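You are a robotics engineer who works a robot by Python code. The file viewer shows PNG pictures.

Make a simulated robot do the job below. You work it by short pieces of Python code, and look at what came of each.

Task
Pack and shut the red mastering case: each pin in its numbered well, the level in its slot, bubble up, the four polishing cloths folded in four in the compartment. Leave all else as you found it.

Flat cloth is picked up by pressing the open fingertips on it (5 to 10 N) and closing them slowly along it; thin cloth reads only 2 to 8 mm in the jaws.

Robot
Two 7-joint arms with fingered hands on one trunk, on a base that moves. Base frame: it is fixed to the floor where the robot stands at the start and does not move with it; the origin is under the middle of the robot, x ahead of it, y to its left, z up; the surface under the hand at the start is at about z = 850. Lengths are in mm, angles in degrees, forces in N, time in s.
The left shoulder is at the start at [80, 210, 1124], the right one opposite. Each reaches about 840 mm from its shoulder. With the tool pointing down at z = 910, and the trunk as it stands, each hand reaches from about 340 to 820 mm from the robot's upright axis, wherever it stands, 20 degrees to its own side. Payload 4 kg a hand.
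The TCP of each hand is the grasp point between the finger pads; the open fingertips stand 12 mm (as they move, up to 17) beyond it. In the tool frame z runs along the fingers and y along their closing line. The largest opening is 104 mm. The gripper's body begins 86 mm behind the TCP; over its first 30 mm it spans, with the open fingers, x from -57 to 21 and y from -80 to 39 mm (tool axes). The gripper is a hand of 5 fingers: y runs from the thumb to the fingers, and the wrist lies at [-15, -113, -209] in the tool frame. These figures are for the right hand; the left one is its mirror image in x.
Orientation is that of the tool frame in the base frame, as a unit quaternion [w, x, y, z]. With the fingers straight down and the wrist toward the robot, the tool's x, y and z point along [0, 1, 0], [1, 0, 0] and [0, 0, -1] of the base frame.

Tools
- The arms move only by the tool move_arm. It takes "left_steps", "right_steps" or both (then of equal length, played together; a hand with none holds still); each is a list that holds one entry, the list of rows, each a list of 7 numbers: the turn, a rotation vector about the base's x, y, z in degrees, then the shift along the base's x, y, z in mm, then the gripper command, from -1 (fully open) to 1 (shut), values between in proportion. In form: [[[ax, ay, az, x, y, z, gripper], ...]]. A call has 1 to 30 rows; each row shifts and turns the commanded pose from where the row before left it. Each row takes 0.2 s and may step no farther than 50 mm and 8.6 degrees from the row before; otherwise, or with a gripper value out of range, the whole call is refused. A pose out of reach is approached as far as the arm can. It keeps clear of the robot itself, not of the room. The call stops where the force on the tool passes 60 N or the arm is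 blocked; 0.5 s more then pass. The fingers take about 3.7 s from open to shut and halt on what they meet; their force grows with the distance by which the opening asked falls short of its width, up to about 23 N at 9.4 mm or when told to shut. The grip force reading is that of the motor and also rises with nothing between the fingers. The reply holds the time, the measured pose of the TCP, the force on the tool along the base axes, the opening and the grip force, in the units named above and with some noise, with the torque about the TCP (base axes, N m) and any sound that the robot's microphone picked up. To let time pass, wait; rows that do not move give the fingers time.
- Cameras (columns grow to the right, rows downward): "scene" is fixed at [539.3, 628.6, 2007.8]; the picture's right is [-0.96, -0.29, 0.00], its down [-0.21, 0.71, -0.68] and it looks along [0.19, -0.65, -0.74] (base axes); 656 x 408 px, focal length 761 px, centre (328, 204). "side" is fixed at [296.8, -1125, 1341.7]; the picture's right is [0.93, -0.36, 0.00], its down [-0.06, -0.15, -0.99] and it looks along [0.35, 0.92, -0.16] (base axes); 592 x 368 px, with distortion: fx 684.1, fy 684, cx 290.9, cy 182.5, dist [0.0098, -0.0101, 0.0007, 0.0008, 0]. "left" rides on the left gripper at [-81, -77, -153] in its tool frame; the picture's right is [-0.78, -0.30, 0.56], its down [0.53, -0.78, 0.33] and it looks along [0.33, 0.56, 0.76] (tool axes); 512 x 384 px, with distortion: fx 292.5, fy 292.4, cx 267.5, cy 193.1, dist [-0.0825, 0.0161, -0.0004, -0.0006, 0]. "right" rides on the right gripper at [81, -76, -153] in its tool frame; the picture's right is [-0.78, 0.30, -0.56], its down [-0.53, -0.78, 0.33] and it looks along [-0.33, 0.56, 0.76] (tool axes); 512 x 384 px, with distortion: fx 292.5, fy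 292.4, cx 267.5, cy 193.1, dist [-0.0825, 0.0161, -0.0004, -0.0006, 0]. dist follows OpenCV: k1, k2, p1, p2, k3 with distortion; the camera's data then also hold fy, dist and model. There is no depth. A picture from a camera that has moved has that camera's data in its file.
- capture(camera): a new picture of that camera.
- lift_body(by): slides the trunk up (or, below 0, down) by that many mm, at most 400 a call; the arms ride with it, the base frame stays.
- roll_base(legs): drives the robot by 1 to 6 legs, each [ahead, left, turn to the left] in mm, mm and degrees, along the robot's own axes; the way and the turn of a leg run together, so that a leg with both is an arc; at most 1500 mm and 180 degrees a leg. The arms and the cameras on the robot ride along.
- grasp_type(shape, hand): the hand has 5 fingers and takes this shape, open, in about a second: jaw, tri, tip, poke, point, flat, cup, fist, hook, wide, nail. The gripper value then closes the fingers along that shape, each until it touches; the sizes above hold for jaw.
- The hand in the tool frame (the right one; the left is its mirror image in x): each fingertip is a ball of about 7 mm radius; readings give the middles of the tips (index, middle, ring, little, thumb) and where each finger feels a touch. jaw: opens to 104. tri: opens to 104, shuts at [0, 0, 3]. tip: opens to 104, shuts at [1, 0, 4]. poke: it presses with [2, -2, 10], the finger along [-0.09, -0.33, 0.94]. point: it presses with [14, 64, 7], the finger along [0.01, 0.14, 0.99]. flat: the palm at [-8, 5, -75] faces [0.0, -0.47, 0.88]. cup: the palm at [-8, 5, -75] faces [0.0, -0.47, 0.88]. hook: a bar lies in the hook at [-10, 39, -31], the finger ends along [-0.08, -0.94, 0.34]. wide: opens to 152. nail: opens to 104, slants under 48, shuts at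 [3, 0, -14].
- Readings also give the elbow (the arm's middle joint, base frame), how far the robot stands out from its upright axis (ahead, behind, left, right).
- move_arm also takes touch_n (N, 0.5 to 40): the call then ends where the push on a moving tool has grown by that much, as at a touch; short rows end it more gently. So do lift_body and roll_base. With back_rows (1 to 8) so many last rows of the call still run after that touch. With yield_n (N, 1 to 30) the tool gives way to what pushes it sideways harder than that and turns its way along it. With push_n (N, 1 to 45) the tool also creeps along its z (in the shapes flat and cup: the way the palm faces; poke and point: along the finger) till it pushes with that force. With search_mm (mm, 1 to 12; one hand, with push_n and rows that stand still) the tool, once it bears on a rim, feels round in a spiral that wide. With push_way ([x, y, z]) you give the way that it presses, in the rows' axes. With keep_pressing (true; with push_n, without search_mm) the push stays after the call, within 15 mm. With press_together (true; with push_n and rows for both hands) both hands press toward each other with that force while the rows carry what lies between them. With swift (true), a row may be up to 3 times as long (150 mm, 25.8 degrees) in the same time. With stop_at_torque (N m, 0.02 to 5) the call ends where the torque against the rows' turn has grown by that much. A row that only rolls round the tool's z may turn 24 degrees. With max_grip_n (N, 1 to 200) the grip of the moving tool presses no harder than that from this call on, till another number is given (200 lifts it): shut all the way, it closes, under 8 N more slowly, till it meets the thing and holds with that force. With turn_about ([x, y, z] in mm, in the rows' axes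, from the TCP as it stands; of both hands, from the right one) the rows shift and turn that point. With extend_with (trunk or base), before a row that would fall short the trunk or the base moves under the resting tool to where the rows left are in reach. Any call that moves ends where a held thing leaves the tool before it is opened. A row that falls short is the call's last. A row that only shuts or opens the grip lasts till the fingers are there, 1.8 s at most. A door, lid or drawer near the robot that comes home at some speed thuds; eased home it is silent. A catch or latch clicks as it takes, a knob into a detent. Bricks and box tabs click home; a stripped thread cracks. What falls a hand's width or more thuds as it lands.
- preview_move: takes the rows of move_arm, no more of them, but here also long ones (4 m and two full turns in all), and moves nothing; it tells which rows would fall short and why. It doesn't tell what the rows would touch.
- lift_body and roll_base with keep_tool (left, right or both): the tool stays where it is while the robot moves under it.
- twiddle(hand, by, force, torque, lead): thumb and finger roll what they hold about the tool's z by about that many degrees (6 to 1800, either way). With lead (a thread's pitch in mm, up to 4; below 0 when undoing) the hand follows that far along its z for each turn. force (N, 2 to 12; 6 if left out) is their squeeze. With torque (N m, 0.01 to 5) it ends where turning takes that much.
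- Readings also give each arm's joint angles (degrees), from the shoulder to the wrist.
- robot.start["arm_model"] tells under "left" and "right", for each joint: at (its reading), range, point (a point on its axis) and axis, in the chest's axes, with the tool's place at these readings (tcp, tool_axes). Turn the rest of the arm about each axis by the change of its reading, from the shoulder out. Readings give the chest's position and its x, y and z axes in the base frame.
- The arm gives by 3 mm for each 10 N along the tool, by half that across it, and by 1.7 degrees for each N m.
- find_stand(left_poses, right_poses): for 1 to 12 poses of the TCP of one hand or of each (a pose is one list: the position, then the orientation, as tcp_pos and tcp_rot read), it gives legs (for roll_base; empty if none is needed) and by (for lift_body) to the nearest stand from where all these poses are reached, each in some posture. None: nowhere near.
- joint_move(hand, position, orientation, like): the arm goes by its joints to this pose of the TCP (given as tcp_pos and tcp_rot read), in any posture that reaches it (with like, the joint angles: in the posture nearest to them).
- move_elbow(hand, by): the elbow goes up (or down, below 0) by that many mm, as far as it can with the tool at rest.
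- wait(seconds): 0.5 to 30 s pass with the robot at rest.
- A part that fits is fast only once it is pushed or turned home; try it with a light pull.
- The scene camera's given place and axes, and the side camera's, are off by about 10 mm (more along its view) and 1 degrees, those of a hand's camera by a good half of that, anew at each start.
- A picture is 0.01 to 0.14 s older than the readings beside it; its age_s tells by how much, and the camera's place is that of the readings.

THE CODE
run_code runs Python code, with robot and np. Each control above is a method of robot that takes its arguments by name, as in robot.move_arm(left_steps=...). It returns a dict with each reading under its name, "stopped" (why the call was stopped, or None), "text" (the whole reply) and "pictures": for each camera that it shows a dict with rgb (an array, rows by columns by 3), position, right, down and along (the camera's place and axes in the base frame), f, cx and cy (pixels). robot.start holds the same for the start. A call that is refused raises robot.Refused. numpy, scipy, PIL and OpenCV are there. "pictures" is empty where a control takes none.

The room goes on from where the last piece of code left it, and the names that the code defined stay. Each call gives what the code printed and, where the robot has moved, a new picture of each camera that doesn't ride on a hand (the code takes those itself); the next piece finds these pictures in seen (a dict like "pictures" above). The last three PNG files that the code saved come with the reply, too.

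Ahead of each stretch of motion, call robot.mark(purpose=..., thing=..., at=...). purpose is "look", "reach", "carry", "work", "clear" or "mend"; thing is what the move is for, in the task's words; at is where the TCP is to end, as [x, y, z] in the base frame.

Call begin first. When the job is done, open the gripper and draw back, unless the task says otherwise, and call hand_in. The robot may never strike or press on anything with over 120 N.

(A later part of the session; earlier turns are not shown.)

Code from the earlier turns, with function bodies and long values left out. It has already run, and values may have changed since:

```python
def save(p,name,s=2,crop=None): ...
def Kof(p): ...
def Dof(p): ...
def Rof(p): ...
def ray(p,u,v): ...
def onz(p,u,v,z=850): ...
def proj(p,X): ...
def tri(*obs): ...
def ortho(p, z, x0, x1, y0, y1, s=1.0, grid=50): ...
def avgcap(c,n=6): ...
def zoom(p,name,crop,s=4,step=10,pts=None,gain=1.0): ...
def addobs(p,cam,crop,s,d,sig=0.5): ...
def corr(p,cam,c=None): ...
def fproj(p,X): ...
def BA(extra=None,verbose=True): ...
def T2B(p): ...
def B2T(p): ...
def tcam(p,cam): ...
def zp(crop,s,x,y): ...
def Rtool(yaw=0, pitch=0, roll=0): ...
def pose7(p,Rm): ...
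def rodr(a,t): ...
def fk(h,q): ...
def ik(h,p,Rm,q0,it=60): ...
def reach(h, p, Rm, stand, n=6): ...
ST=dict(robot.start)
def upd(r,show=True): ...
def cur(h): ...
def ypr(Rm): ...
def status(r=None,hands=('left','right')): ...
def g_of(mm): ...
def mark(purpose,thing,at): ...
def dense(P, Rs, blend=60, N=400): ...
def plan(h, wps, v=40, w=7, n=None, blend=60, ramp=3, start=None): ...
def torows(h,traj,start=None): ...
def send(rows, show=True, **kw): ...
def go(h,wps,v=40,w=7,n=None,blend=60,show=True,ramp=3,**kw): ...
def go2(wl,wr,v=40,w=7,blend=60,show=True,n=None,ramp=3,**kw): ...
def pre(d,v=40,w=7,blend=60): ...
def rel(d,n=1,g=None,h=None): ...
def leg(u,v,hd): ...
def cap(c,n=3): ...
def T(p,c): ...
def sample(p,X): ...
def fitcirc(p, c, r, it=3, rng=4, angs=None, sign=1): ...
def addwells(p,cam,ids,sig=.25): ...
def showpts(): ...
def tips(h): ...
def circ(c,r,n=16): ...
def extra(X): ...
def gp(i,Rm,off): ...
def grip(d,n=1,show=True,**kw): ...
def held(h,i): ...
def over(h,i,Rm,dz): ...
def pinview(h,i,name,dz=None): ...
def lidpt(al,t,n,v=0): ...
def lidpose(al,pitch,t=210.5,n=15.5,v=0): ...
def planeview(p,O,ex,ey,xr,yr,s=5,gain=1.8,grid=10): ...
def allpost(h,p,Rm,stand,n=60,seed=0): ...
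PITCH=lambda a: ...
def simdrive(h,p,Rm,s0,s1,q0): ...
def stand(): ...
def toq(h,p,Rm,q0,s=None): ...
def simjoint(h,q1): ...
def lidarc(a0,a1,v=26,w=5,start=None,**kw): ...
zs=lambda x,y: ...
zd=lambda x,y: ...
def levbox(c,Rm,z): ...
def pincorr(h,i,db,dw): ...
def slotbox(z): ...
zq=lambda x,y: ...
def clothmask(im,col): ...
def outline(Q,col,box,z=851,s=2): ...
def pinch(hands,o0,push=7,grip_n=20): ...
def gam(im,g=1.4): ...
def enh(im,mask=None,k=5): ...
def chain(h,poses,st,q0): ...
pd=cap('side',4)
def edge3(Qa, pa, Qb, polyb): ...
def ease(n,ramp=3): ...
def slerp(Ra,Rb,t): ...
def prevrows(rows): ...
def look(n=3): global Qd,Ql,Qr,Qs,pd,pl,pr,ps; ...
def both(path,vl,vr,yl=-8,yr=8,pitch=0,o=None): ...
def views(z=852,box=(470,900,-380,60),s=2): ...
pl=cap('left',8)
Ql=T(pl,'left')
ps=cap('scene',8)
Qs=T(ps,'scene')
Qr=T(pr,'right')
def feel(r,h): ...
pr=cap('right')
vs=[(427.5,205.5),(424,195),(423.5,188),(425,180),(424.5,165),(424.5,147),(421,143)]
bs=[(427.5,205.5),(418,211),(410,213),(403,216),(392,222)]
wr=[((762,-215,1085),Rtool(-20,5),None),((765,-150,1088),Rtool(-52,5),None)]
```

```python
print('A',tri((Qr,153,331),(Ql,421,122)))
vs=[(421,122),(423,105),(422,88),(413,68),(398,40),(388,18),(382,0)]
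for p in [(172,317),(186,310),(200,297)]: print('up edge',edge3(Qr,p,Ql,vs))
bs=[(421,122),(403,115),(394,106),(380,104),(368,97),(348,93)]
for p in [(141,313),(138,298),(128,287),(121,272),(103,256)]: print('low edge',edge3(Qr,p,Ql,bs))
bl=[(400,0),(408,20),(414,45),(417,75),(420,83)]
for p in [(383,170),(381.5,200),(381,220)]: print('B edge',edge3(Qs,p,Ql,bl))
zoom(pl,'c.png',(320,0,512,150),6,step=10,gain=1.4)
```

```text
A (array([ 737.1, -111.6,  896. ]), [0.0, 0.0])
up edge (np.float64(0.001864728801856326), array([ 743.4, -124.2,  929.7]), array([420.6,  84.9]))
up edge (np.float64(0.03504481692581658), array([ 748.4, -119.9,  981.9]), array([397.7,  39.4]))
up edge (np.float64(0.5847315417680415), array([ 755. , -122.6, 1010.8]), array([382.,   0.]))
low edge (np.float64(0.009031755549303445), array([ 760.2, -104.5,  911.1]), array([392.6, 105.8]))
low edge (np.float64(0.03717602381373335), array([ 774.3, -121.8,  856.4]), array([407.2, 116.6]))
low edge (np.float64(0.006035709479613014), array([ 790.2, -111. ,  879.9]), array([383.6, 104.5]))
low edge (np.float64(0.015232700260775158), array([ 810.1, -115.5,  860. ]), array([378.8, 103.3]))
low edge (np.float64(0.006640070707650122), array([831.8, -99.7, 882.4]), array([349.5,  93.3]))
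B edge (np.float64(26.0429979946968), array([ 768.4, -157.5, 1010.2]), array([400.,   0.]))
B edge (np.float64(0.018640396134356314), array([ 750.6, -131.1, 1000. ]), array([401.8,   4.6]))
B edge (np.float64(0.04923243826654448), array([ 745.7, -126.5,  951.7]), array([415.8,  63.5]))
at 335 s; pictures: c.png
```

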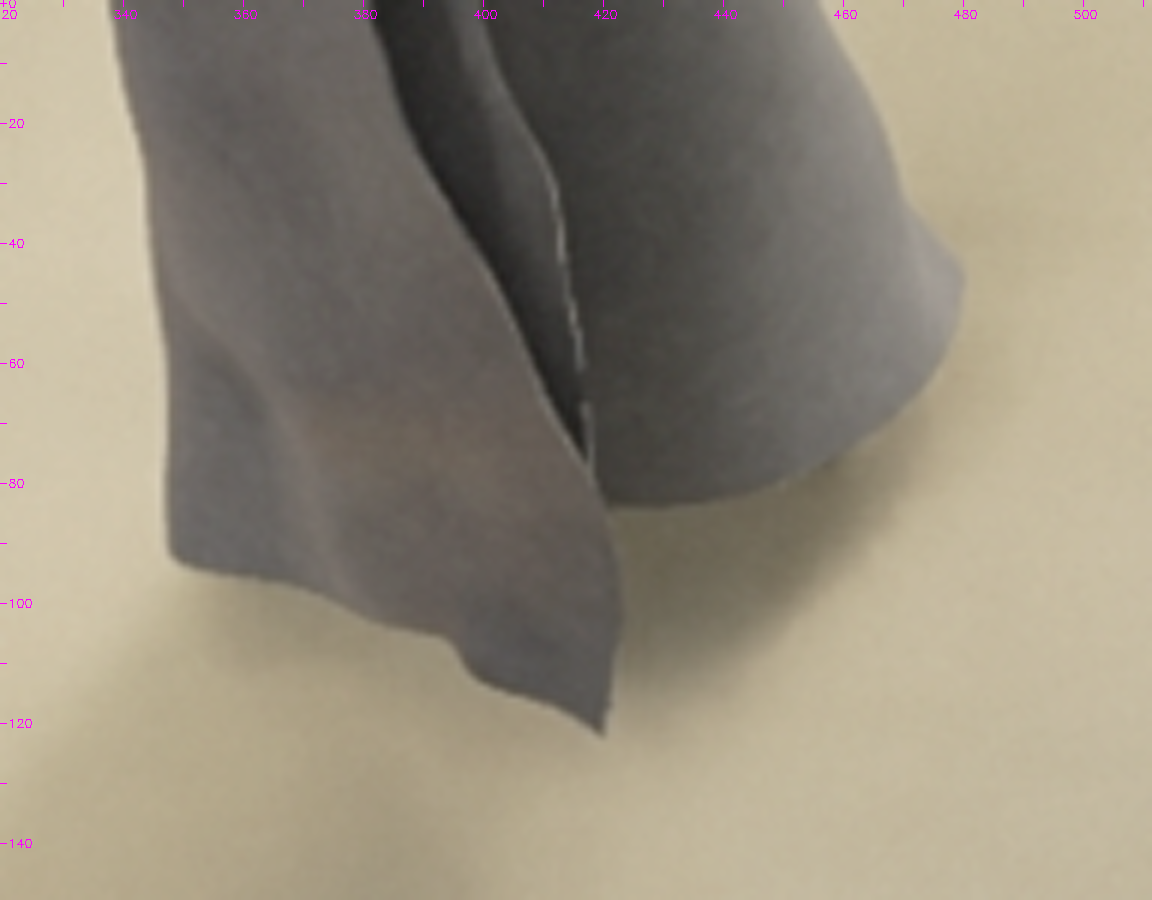

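```python
G=np.array([755,-111,907.])
for yaw,roll in ((45,-35),(45,-45),(55,-45)):
    Rg=Rtool(yaw,0,roll);chain('left',[((700,-50,940),Rtool(yaw/2,0,roll/2)),((695,-105,912),Rg),(G,Rg)],stand(),ST['left_joint angles'])
    print('   cam',G+Rg@np.array([-81,-77,-153]),'wrist',G+Rg@np.array([15,-113,-209]),'tips',[np.round(G+Rg@np.array(t)) for t in([-6,27,4],[11,27,4],[28,27,0],[0,-27,3])])
Rg=Rtool(50,0,-42)
wl=[((675,-45,965),Rtool(20,0,-18),42),((690,-106,918),Rg,42),((715,-111,908),Rg,42)]
pre({'left':wl+[(G,Rg,42)]},v=25,w=6)
print(tips('right'))
```

```text
l [700 -50 940] [ 22.5  -0.  -17.5] err 0.0 q [ 20.  34. -54. 101.   3. -89.  67.] elb [394. 165. 974.]
    l [ 695 -105  912] [ 45.  -0. -35.] err 0.0 q [  8.  24. -55.  98. -20. -83. 104.] elb [359. 129. 952.]
    l [ 755. -111.  907.] [ 45.  -0. -35.] err 0.1 q [  5.  33. -52.  85. -14. -77. 106.] elb [404. 126. 973.]
   cam [ 685.4 -150.3 1078.8] wrist [ 581.6  -97.4 1069.6] tips [array([779., -97., 907.]), array([769., -87., 897.]), array([758., -76., 891.]), array([ 737., -131.,  905.])]
    l [700 -50 940] [ 22.5  -0.  -22.5] err 0.0 q [ 22.  30. -53. 103.   3. -84.  66.] elb [374. 165. 965.]
    l [ 695 -105  912] [ 45.  -0. -45.] err 0.0 q [ 13.  14. -56. 100. -28. -69. 107.] elb [310. 128. 937.]
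    l [ 755. -111.  907.] [ 45.  -0. -45.] err 0.2 q [ 10.  26. -54.  88. -21. -66. 111.] elb [369. 134. 956.]
   cam [ 664.6 -129.4 1072.5] wrist [ 563.1  -78.9 1044.2] tips [array([779., -97., 908.]), array([771., -88., 896.]), array([760., -78., 887.]), array([ 737., -132.,  905.])]
    l [700 -50 940] [ 27.5  -0.  -22.5] err 0.0 q [ 20.  30. -53. 103.  -0. -86.  72.] elb [378. 161. 965.]
    l [ 695 -105  912] [ 55.   0. -45.] err 0.0 q [  6.  19. -56.  97. -33. -81. 121.] elb [338. 123. 944.]
    l [ 755. -111.  907.] [ 55.   0. -45.] err 0.1 q [  2.  29. -53.  84. -26. -76. 123.] elb [387. 119. 963.]
   cam [ 669.1 -144.9 1072.5] wrist [ 560.4 -112.7 1044.2] tips [array([776., -93., 908.]), array([766., -86., 896.]), array([754., -78., 887.]), array([ 741., -134.,  905.])]
19 rows: every row is in reach
left fingertips at the last pose, as now bent (base frame): [[729.0, -288.0, 908.0], [721.0, -278.0, 897.0], [713.0, -266.0, 889.0], [703.0, -249.0, 888.0], [681.0, -316.0, 905.0]]
[[ 777.9 -154.8 1085.2]
 [ 763.3 -163.8 1087.1]
 [ 748.4 -171.9 1088.8]
 [ 737.4 -182.4 1102.1]
 [ 764.6 -147.8 1087.7]]
at 335 s; pictures: scene, side
```

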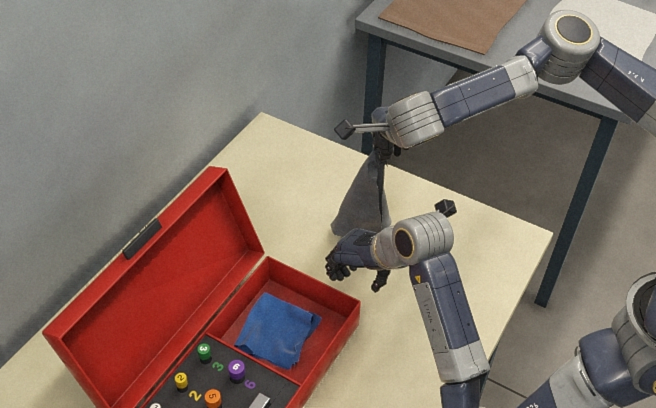

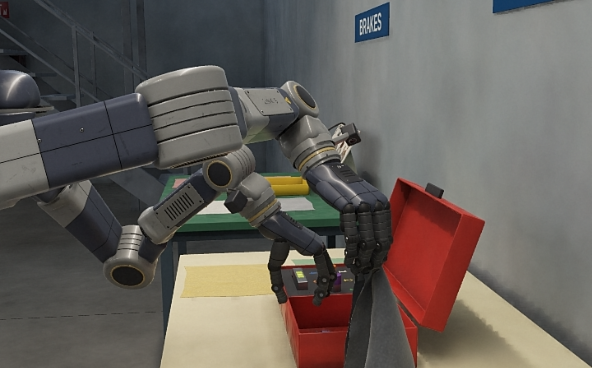

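```python
mark('reach','grey polishing cloth',G)
go('left',wl,v=25,w=6,blend=40)
look()
zoom(pl,'c.png',(160,60,460,340),3.5,step=20,gain=1.4,pts=proj(Ql,[G,(737,-112,896)]))
zoom(pr,'b.png',(60,180,320,384),4,step=20,gain=1.3,pts=proj(Qr,[G,(737,-112,896)]))
print(tips('left'))
```

```text
> left joints allow a turn about the tool's z of: [360.0, -200.0]
t 338.4 base [ 172.4 -112.8] 0.1 chest z 1230.9
  l [ 714.8 -111.4  908. ] [ 50.3  -0.  -41.5] F [ 1.1 -1.2  0.6] gap 42.1 gf 0.1 elb [356. 124. 951.] q [6, 23, -55, 94, -26, -78, 114]
  r [ 765.5 -149.8 1087.8] [-51.8   5.   -0.6] F [1.  0.4 0.1] gap 6.9 gf 14.8 elb [ 543. -327. 1299.] q [-4, 103, -99, 59, 66, -105, 108]
[[ 738.1  -94.2  909. ]
 [ 728.2  -86.7  897.8]
 [ 717.4  -76.9  890.7]
 [ 703.2  -62.8  888.5]
 [ 698.1 -134.9  906.5]]
at 338 s; pictures: scene, side, c.png, b.png
```

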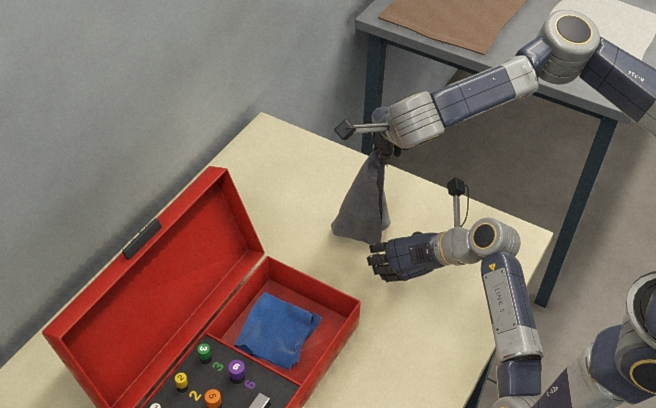

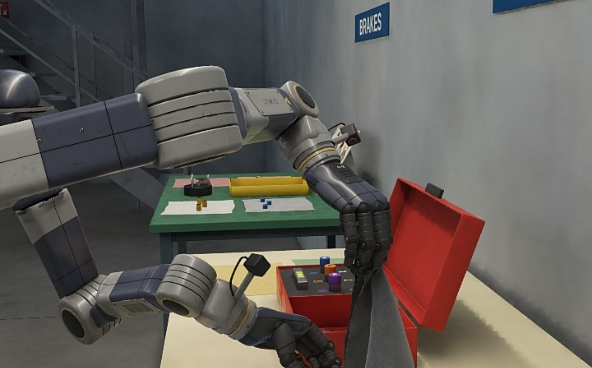

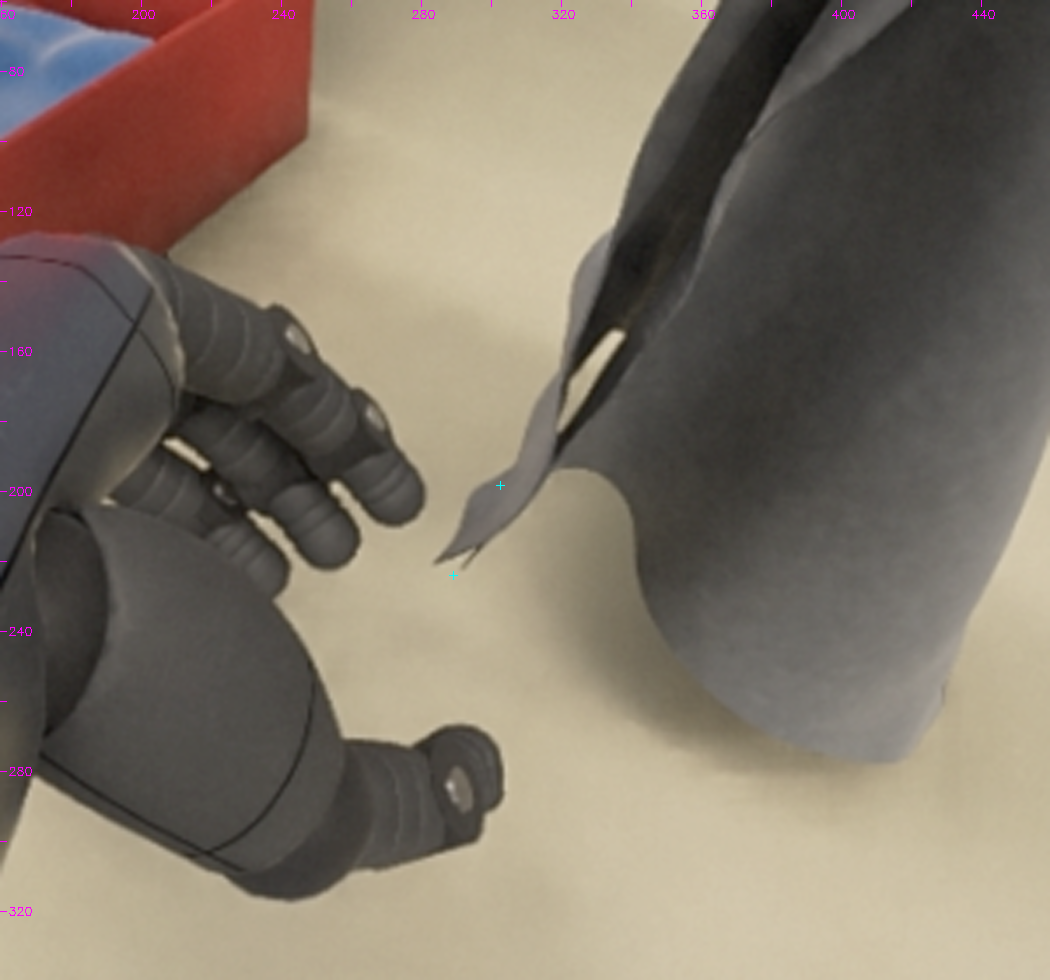

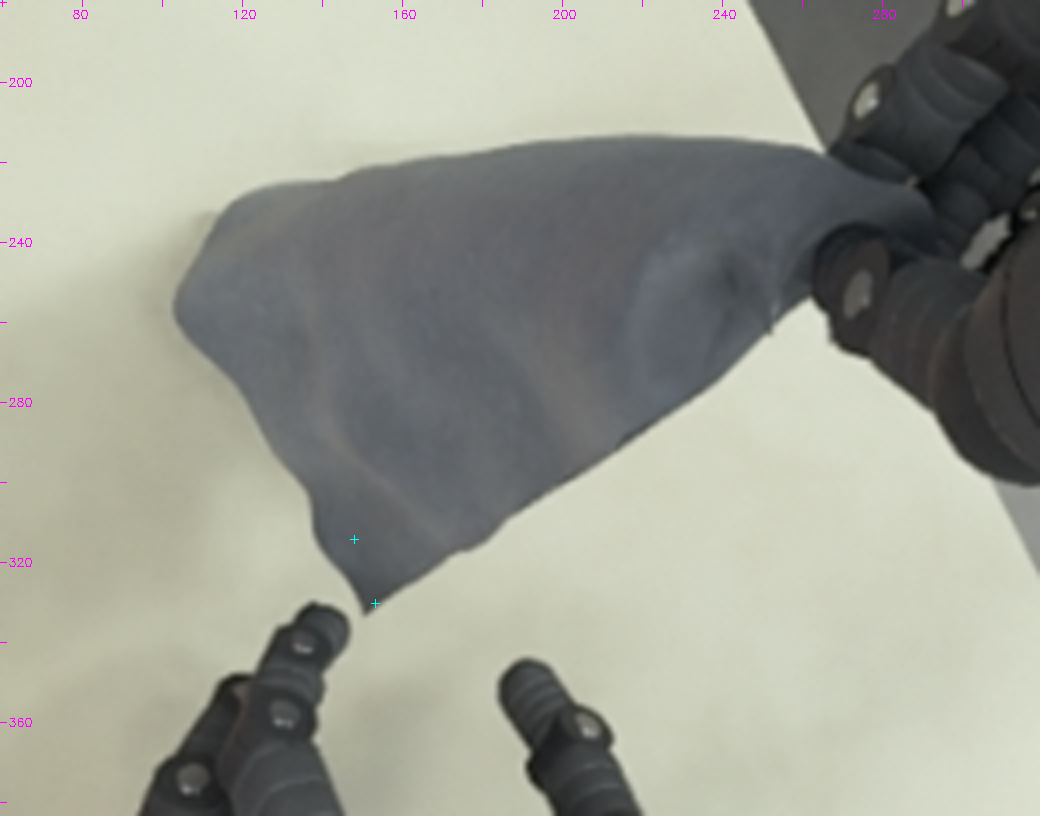

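```python
go('left',[((755,-108,909),Rg,42)],v=14,show=False)
mark('work','grey polishing cloth',(755,-108,909))
r=grip({'left':1.},1,max_grip_n=15);feel(r,'left')
look()
zoom(pl,'c.png',(160,60,460,340),3.5,step=20,gain=1.4)
zoom(pr,'b.png',(60,180,320,384),4,step=20,gain=1.3)
```

```text
> left joints allow a turn about the tool's z of: [360.0, -180.0]
t 342.6 base [ 172.4 -112.8] 0.1 chest z 1230.5
  l [ 754.9 -107.9  909.8] [ 49.8   0.3 -42. ] F [ 1.2 -0.5 -0.2] gap 0.0 gf 15.0 elb [385. 126. 963.] q [6, 29, -54, 88, -22, -75, 114]
  r [ 765.5 -149.8 1087.7] [-51.8   5.   -0.6] F [ 1.2  0.5 -0.1] gap 6.9 gf 14.5 elb [ 543. -327. 1299.] q [-4, 103, -99, 59, 66, -105, 108]
  tips [[-9.2, 3.2, 3.7], [10.4, 1.3, 5.0], [27.4, -0.4, -0.4], [43.3, 0.9, -13.1], [-0.5, -8.6, 3.8]] touch None torque(tool) [-0.2 -0.1  0.1] mean F [1.05, -0.76, -0.32]
at 343 s; pictures: scene, side, c.png, b.png
```

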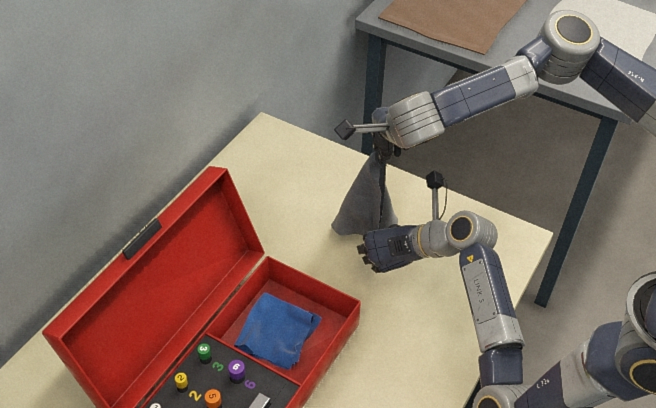

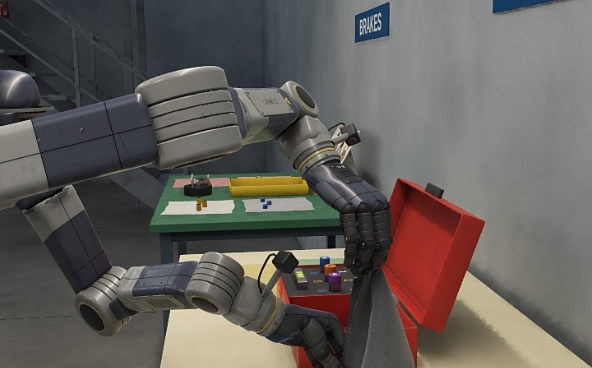

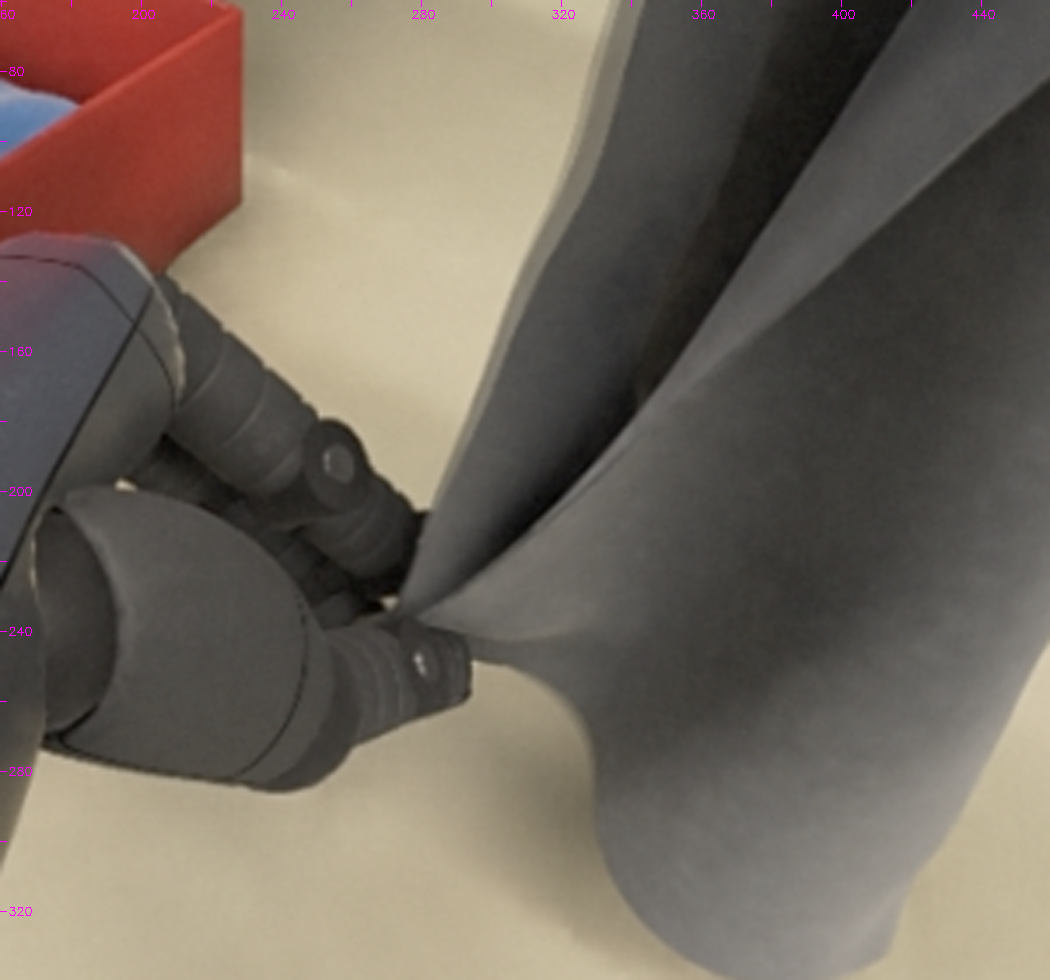

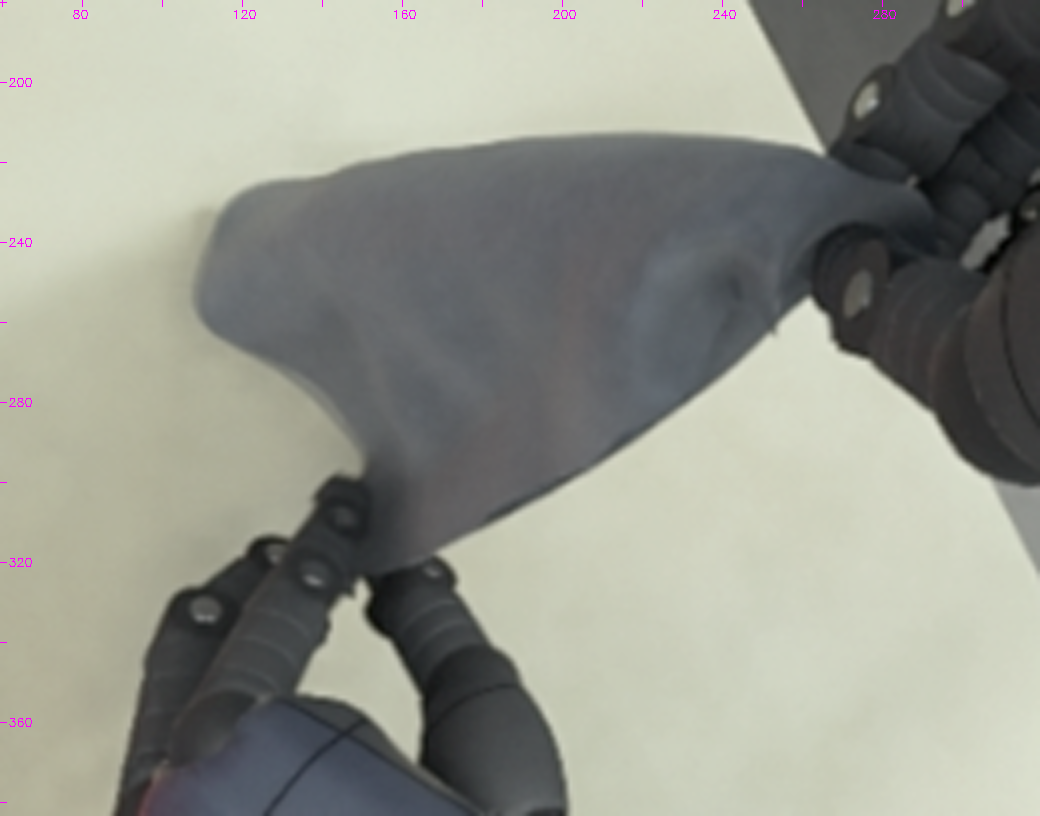

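```python
look(8)
zoom(pl,'c.png',(245,190,345,280),11,step=10,gain=1.7)
zoom(pr,'b.png',(120,280,200,350),12,step=10,gain=1.6)
zoom(pd,'a.png',(300,300,420,368),9,step=10,gain=1.7)
```

```text
at 344 s; pictures: c.png, b.png, a.png
```

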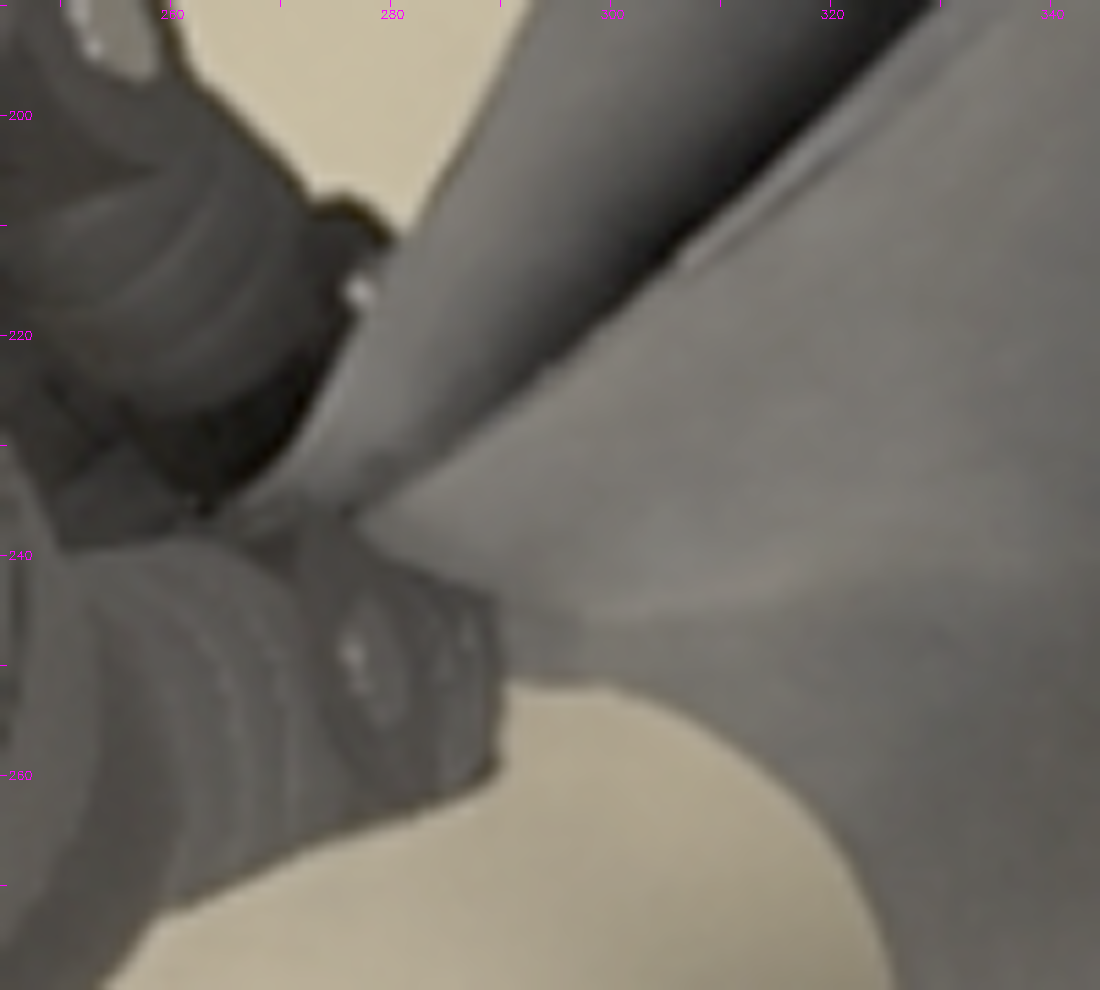

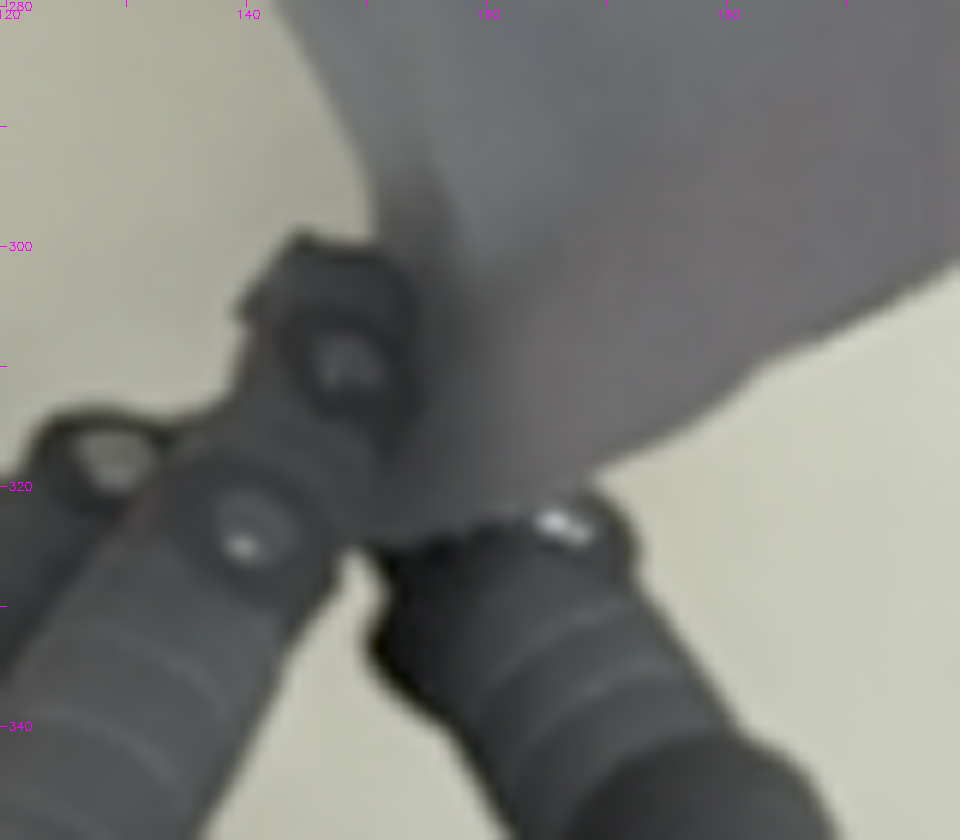

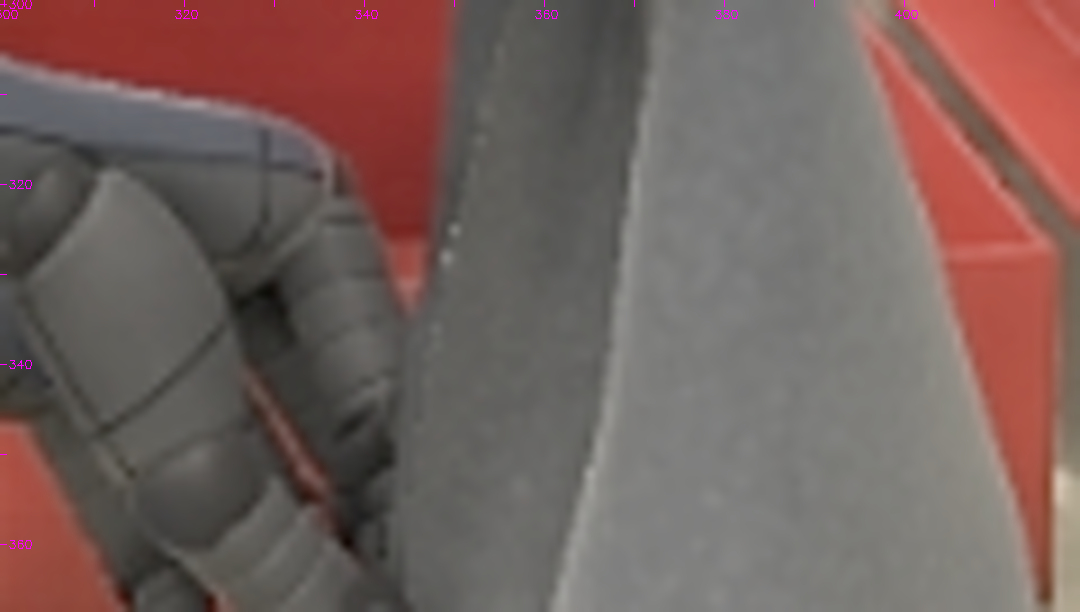

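```python
pL,RL=cur('left');pR,RR=cur('right');d0=pL-pR;th0=np.degrees(np.arctan2(d0[1],-d0[2]));print(d0,np.linalg.norm(d0),th0)
def spreadG(t):
    Rp=pR+(np.array([690,-268,1095])-pR)*np.array([t,t,min(1,2*t)]);th=np.radians(th0+(84-th0)*t);D=np.linalg.norm(d0)*(1-t)+188*t-4*np.sin(np.pi*t)
    return (Rp+np.array([d0[0]*(1-t),D*np.sin(th),-D*np.cos(th)]),slerp(RL,Rtool(-15,0),t),1.),(Rp,slerp(RR,Rtool(15,0),t),1.)
ts=ease(8)*0.45
tl,tr=zip(*[spreadG(t) for t in ts]);rows={'left':torows('left',tl),'right':torows('right',tr)};prevrows(rows)
mark('carry','grey polishing cloth',tl[-1][0])
send(rows)
look();look()
zoom(pl,'c.png',(160,40,512,384),2.8,step=20,gain=1.5)
zoom(pr,'b.png',(0,100,330,384),3,step=20,gain=1.4)
zoom(ps,'a.png',(300,110,500,310),5,gain=1.2)
```

```text
[ -10.6   41.9 -177.9] 183.0703143603573 13.247182688336958
8 rows: ['every row is in reach', 'left fingertips at the last pose, as now bent (base frame): [[685.0, -263.0, 965.0], [684.0, -247.0, 957.0], [682.0, -230.0, 955.0], [680.0, -211.0, 961.0], [676.0, -256.0, 960.0]]', 'right fingertips at the last pose, as now bent (base frame): [[669.0, -383.0, 1091.0], [658.0, -395.0, 1093.0], [646.0, -407.0, 1095.0], [638.0, -420.0, 1107.0], [655.0, -379.0, 1094.0]]']
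  > left joints allow a turn about the tool's z of: [230.0, -60.0]
  > right joints allow a turn about the tool's z of: [90.0, -160.0]
t 345.7 base [ 172.4 -112.8] 0.1 chest z 1230.9
  l [725.4 -75.4 965.9] [ 20.8   6.1 -23.6] F [ 1.2 -1.4  1.7] gap 0.0 gf 14.6 elb [403. 169. 982.] q [20, 36, -57, 101, 2, -81, 70]
  r [ 731.8 -203.1 1094.7] [-21.7   2.6  -0.5] F [ 0.2  3.1 -0.7] gap 6.9 gf 15.2 elb [ 508. -451. 1320.] q [22, 107, -93, 90, 67, -87, 90]
at 346 s; pictures: scene, side, c.png, b.png, a.png
```

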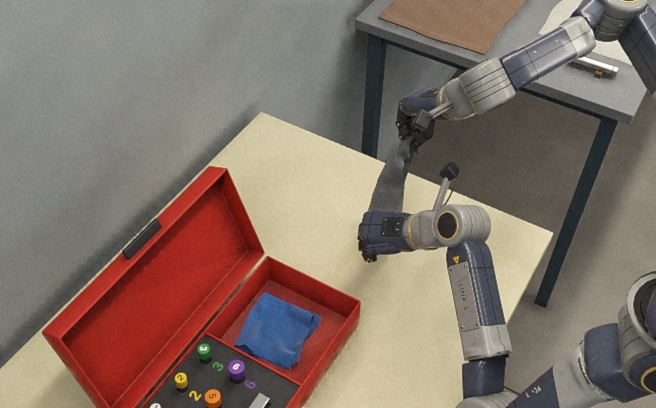

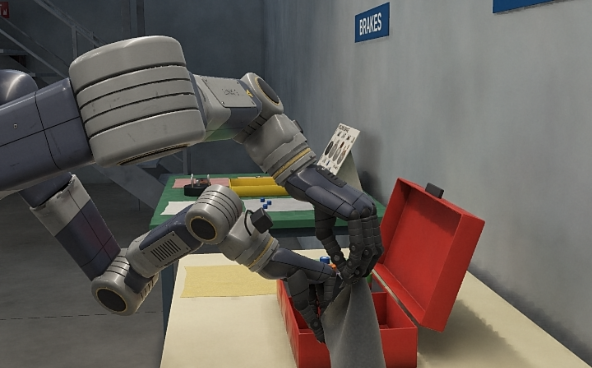

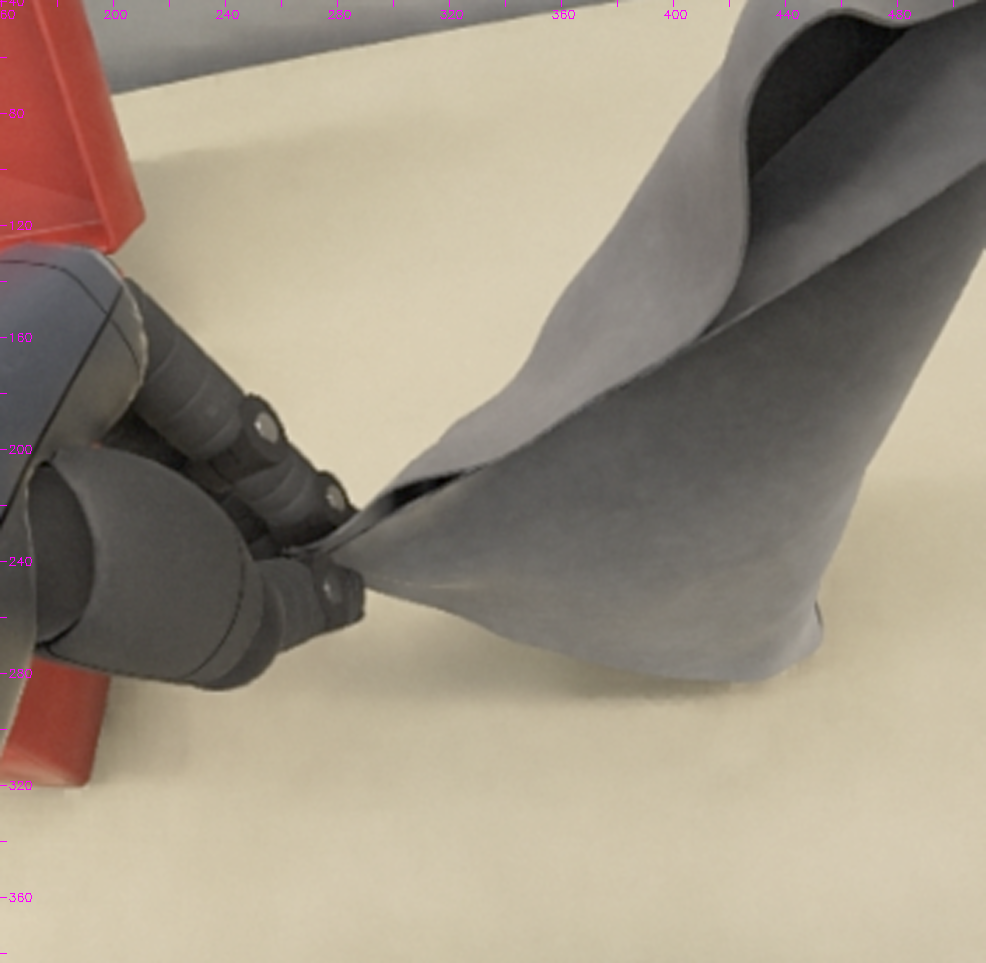

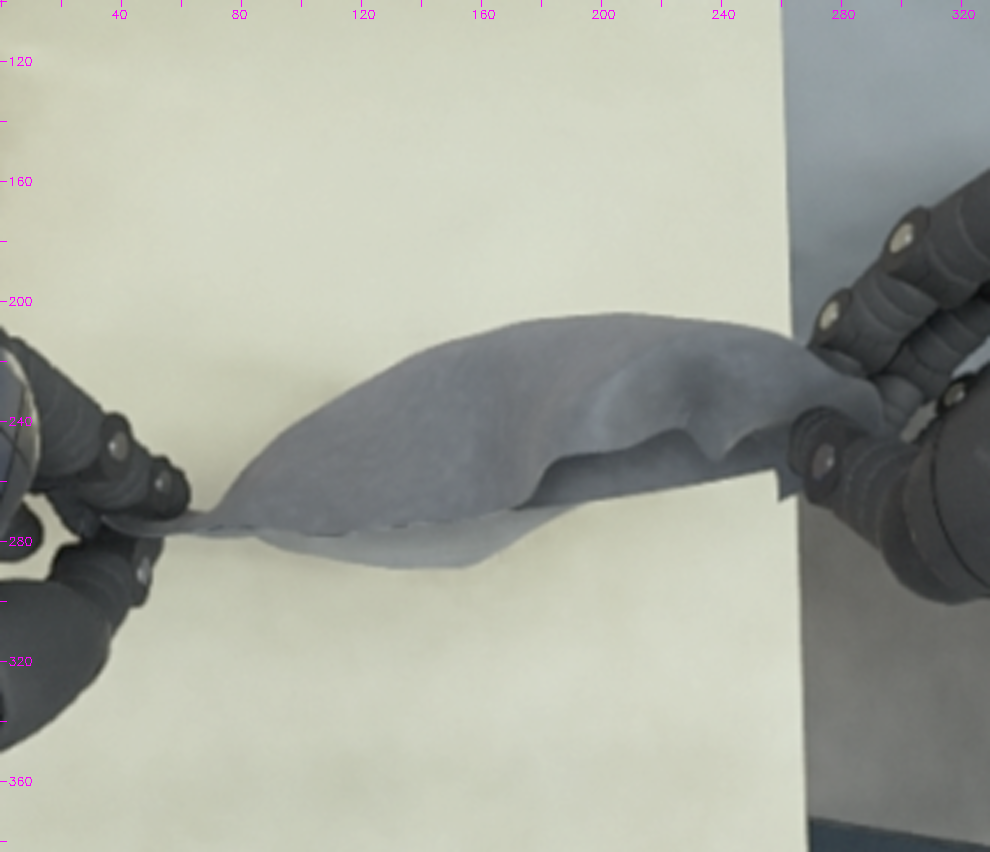

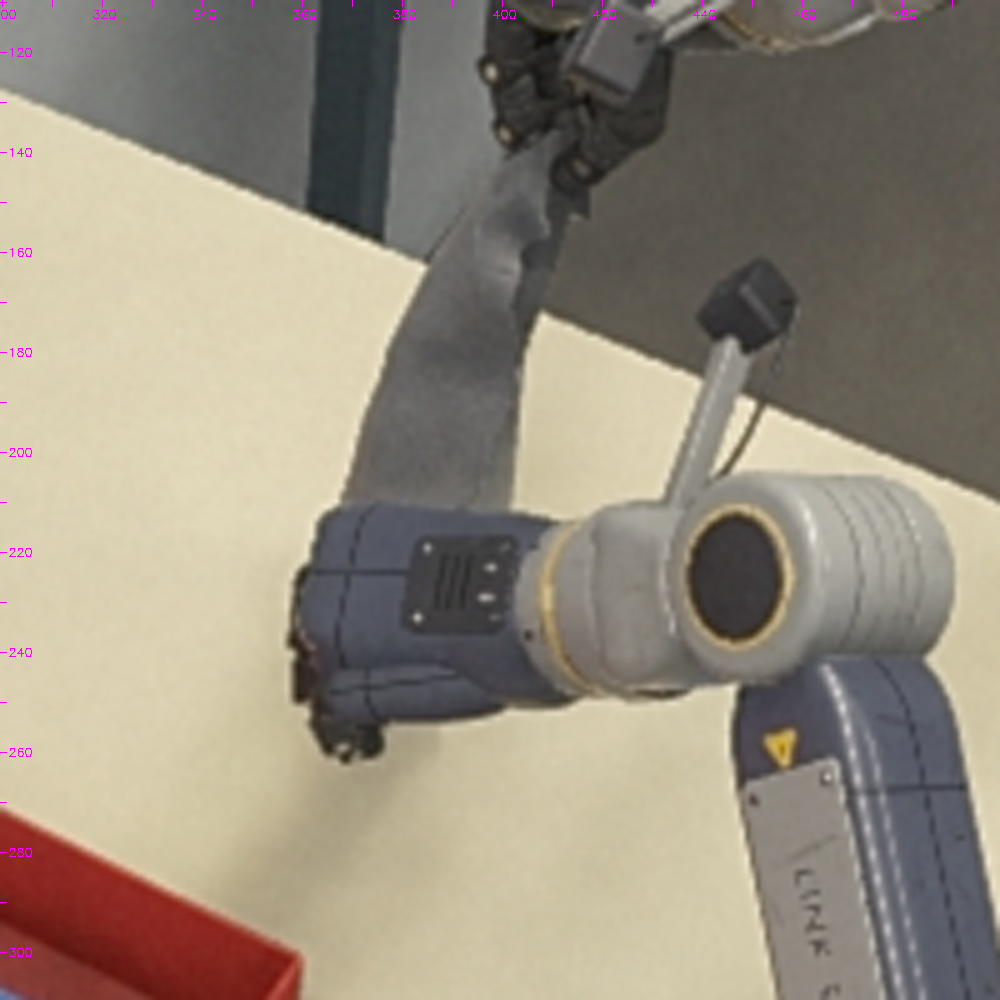

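```python
mark('mend','grey polishing cloth',(725,-48,968))
r=send({'left':[[0]*6+[1.]]*1+rel((0,28,-2),7,h='left')},max_grip_n=4);feel(r,'left')
print(np.linalg.norm(cur('left')[0]-cur('right')[0]))
look()
zoom(pl,'c.png',(160,40,512,384),2.8,step=20,gain=1.5)
zoom(pr,'b.png',(0,100,330,384),3,step=20,gain=1.4)
```

```text
> left joints allow a turn about the tool's z of: [220.0, -60.0]
t 347.7 base [ 172.4 -112.8] 0.1 chest z 1230.9
  l [725.5 -49.7 966. ] [ 20.6   6.1 -24.1] F [ 0.4 -7.1  6.8] gap 0.0 gf 4.5 elb [388. 177. 976.] q [25, 34, -56, 104, 4, -79, 66]
  r [ 731.  -200.3 1092.1] [-21.5   2.6  -0.7] F [ 0.6  8.2 -5.6] gap 6.4 gf 14.9 elb [ 509. -450. 1319.] q [22, 107, -93, 90, 67, -87, 90]
  tips [[-7.2, 5.3, 4.1], [11.5, 0.5, 4.1], [27.4, -0.4, -0.4], [43.3, 0.9, -13.1], [-1.9, -8.5, 4.7]] touch None torque(tool) [-0.1  0.1  0.1] mean F None
196.47488389104595
at 348 s; pictures: scene, side, c.png, b.png
```

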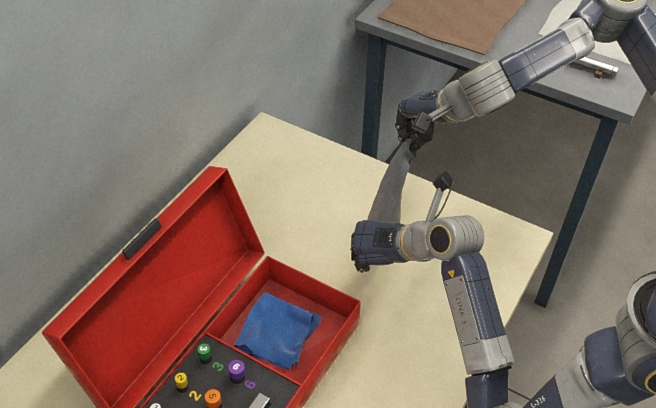

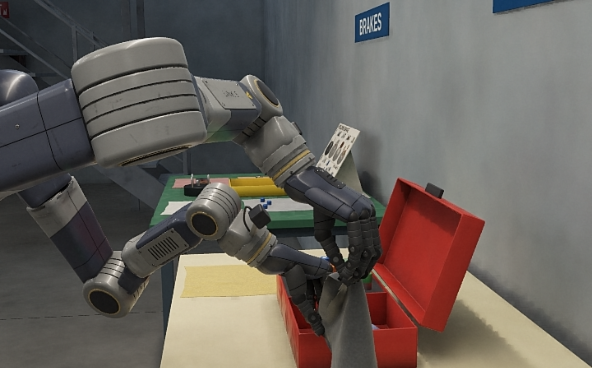

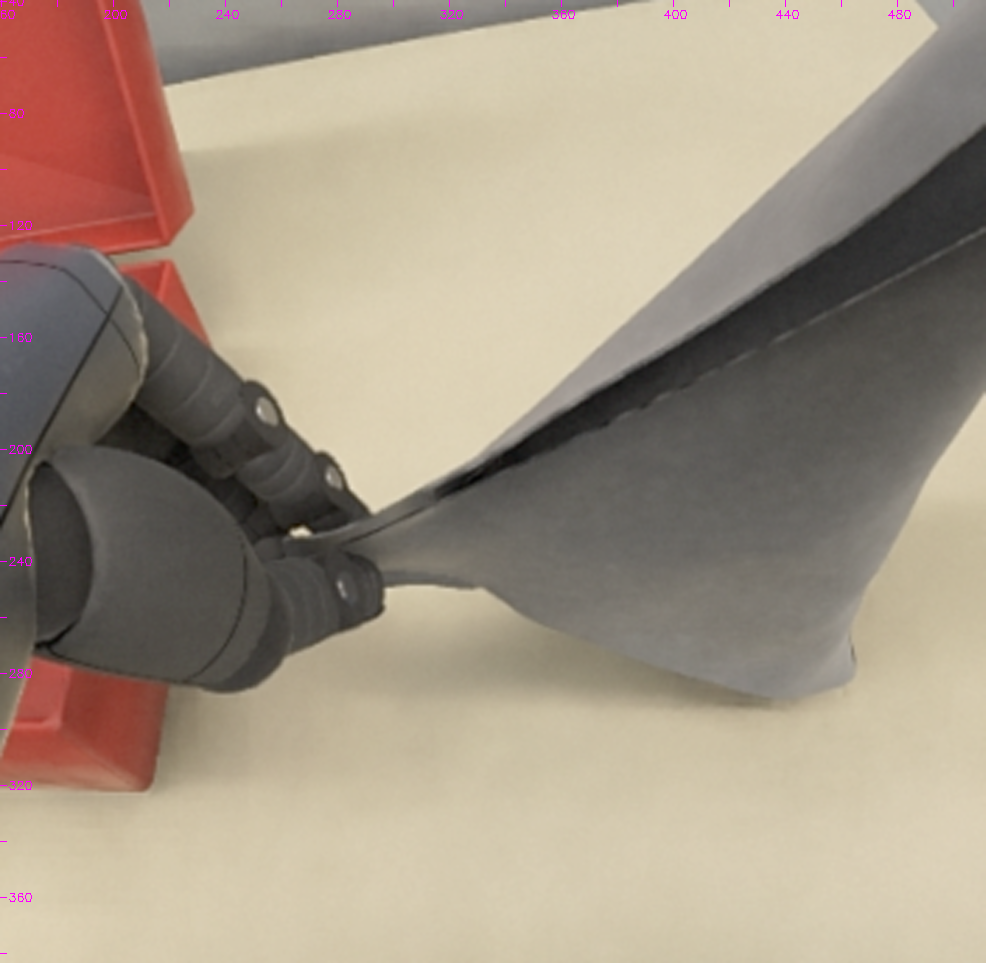

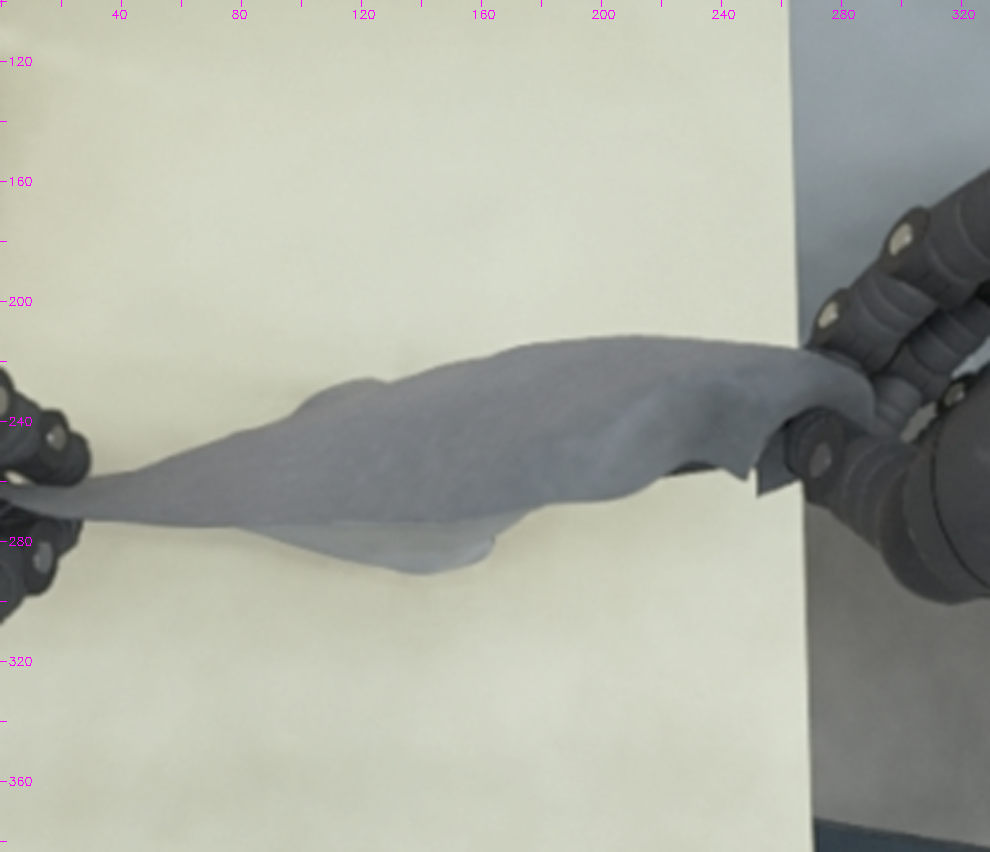

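```python
r=send({'left':rel((0,3,-3),4,h='left')},max_grip_n=1.5);feel(r,'left')
print(np.linalg.norm(cur('left')[0]-cur('right')[0]))
look()
zoom(pl,'c.png',(160,40,512,384),2.8,step=20,gain=1.5)
zoom(pr,'b.png',(0,100,330,384),3,step=20,gain=1.4)
```

```text
> left joints allow a turn about the tool's z of: [220.0, -60.0]
t 348.8 base [ 172.4 -112.8] 0.1 chest z 1230.9
  l [725.4 -44.9 961.8] [ 20.8   6.  -23.9] F [ 0.6 -3.5  3.5] gap 0.0 gf 1.4 elb [382. 178. 974.] q [26, 33, -56, 104, 4, -79, 65]
  r [ 731.7 -202.4 1093.6] [-21.6   2.8  -0.8] F [ 0.6  3.5 -4.3] gap 6.4 gf 15.0 elb [ 509. -450. 1320.] q [22, 107, -93, 90, 67, -87, 90]
  tips [[-7.0, 3.7, 5.5], [11.2, -0.9, 3.7], [27.4, -0.4, -0.4], [43.3, 0.9, -13.1], [-1.2, -8.7, 4.0]] touch None torque(tool) [-0.2 -0.   0. ] mean F None
205.4658122413556
at 349 s; pictures: scene, side, c.png, b.png
```

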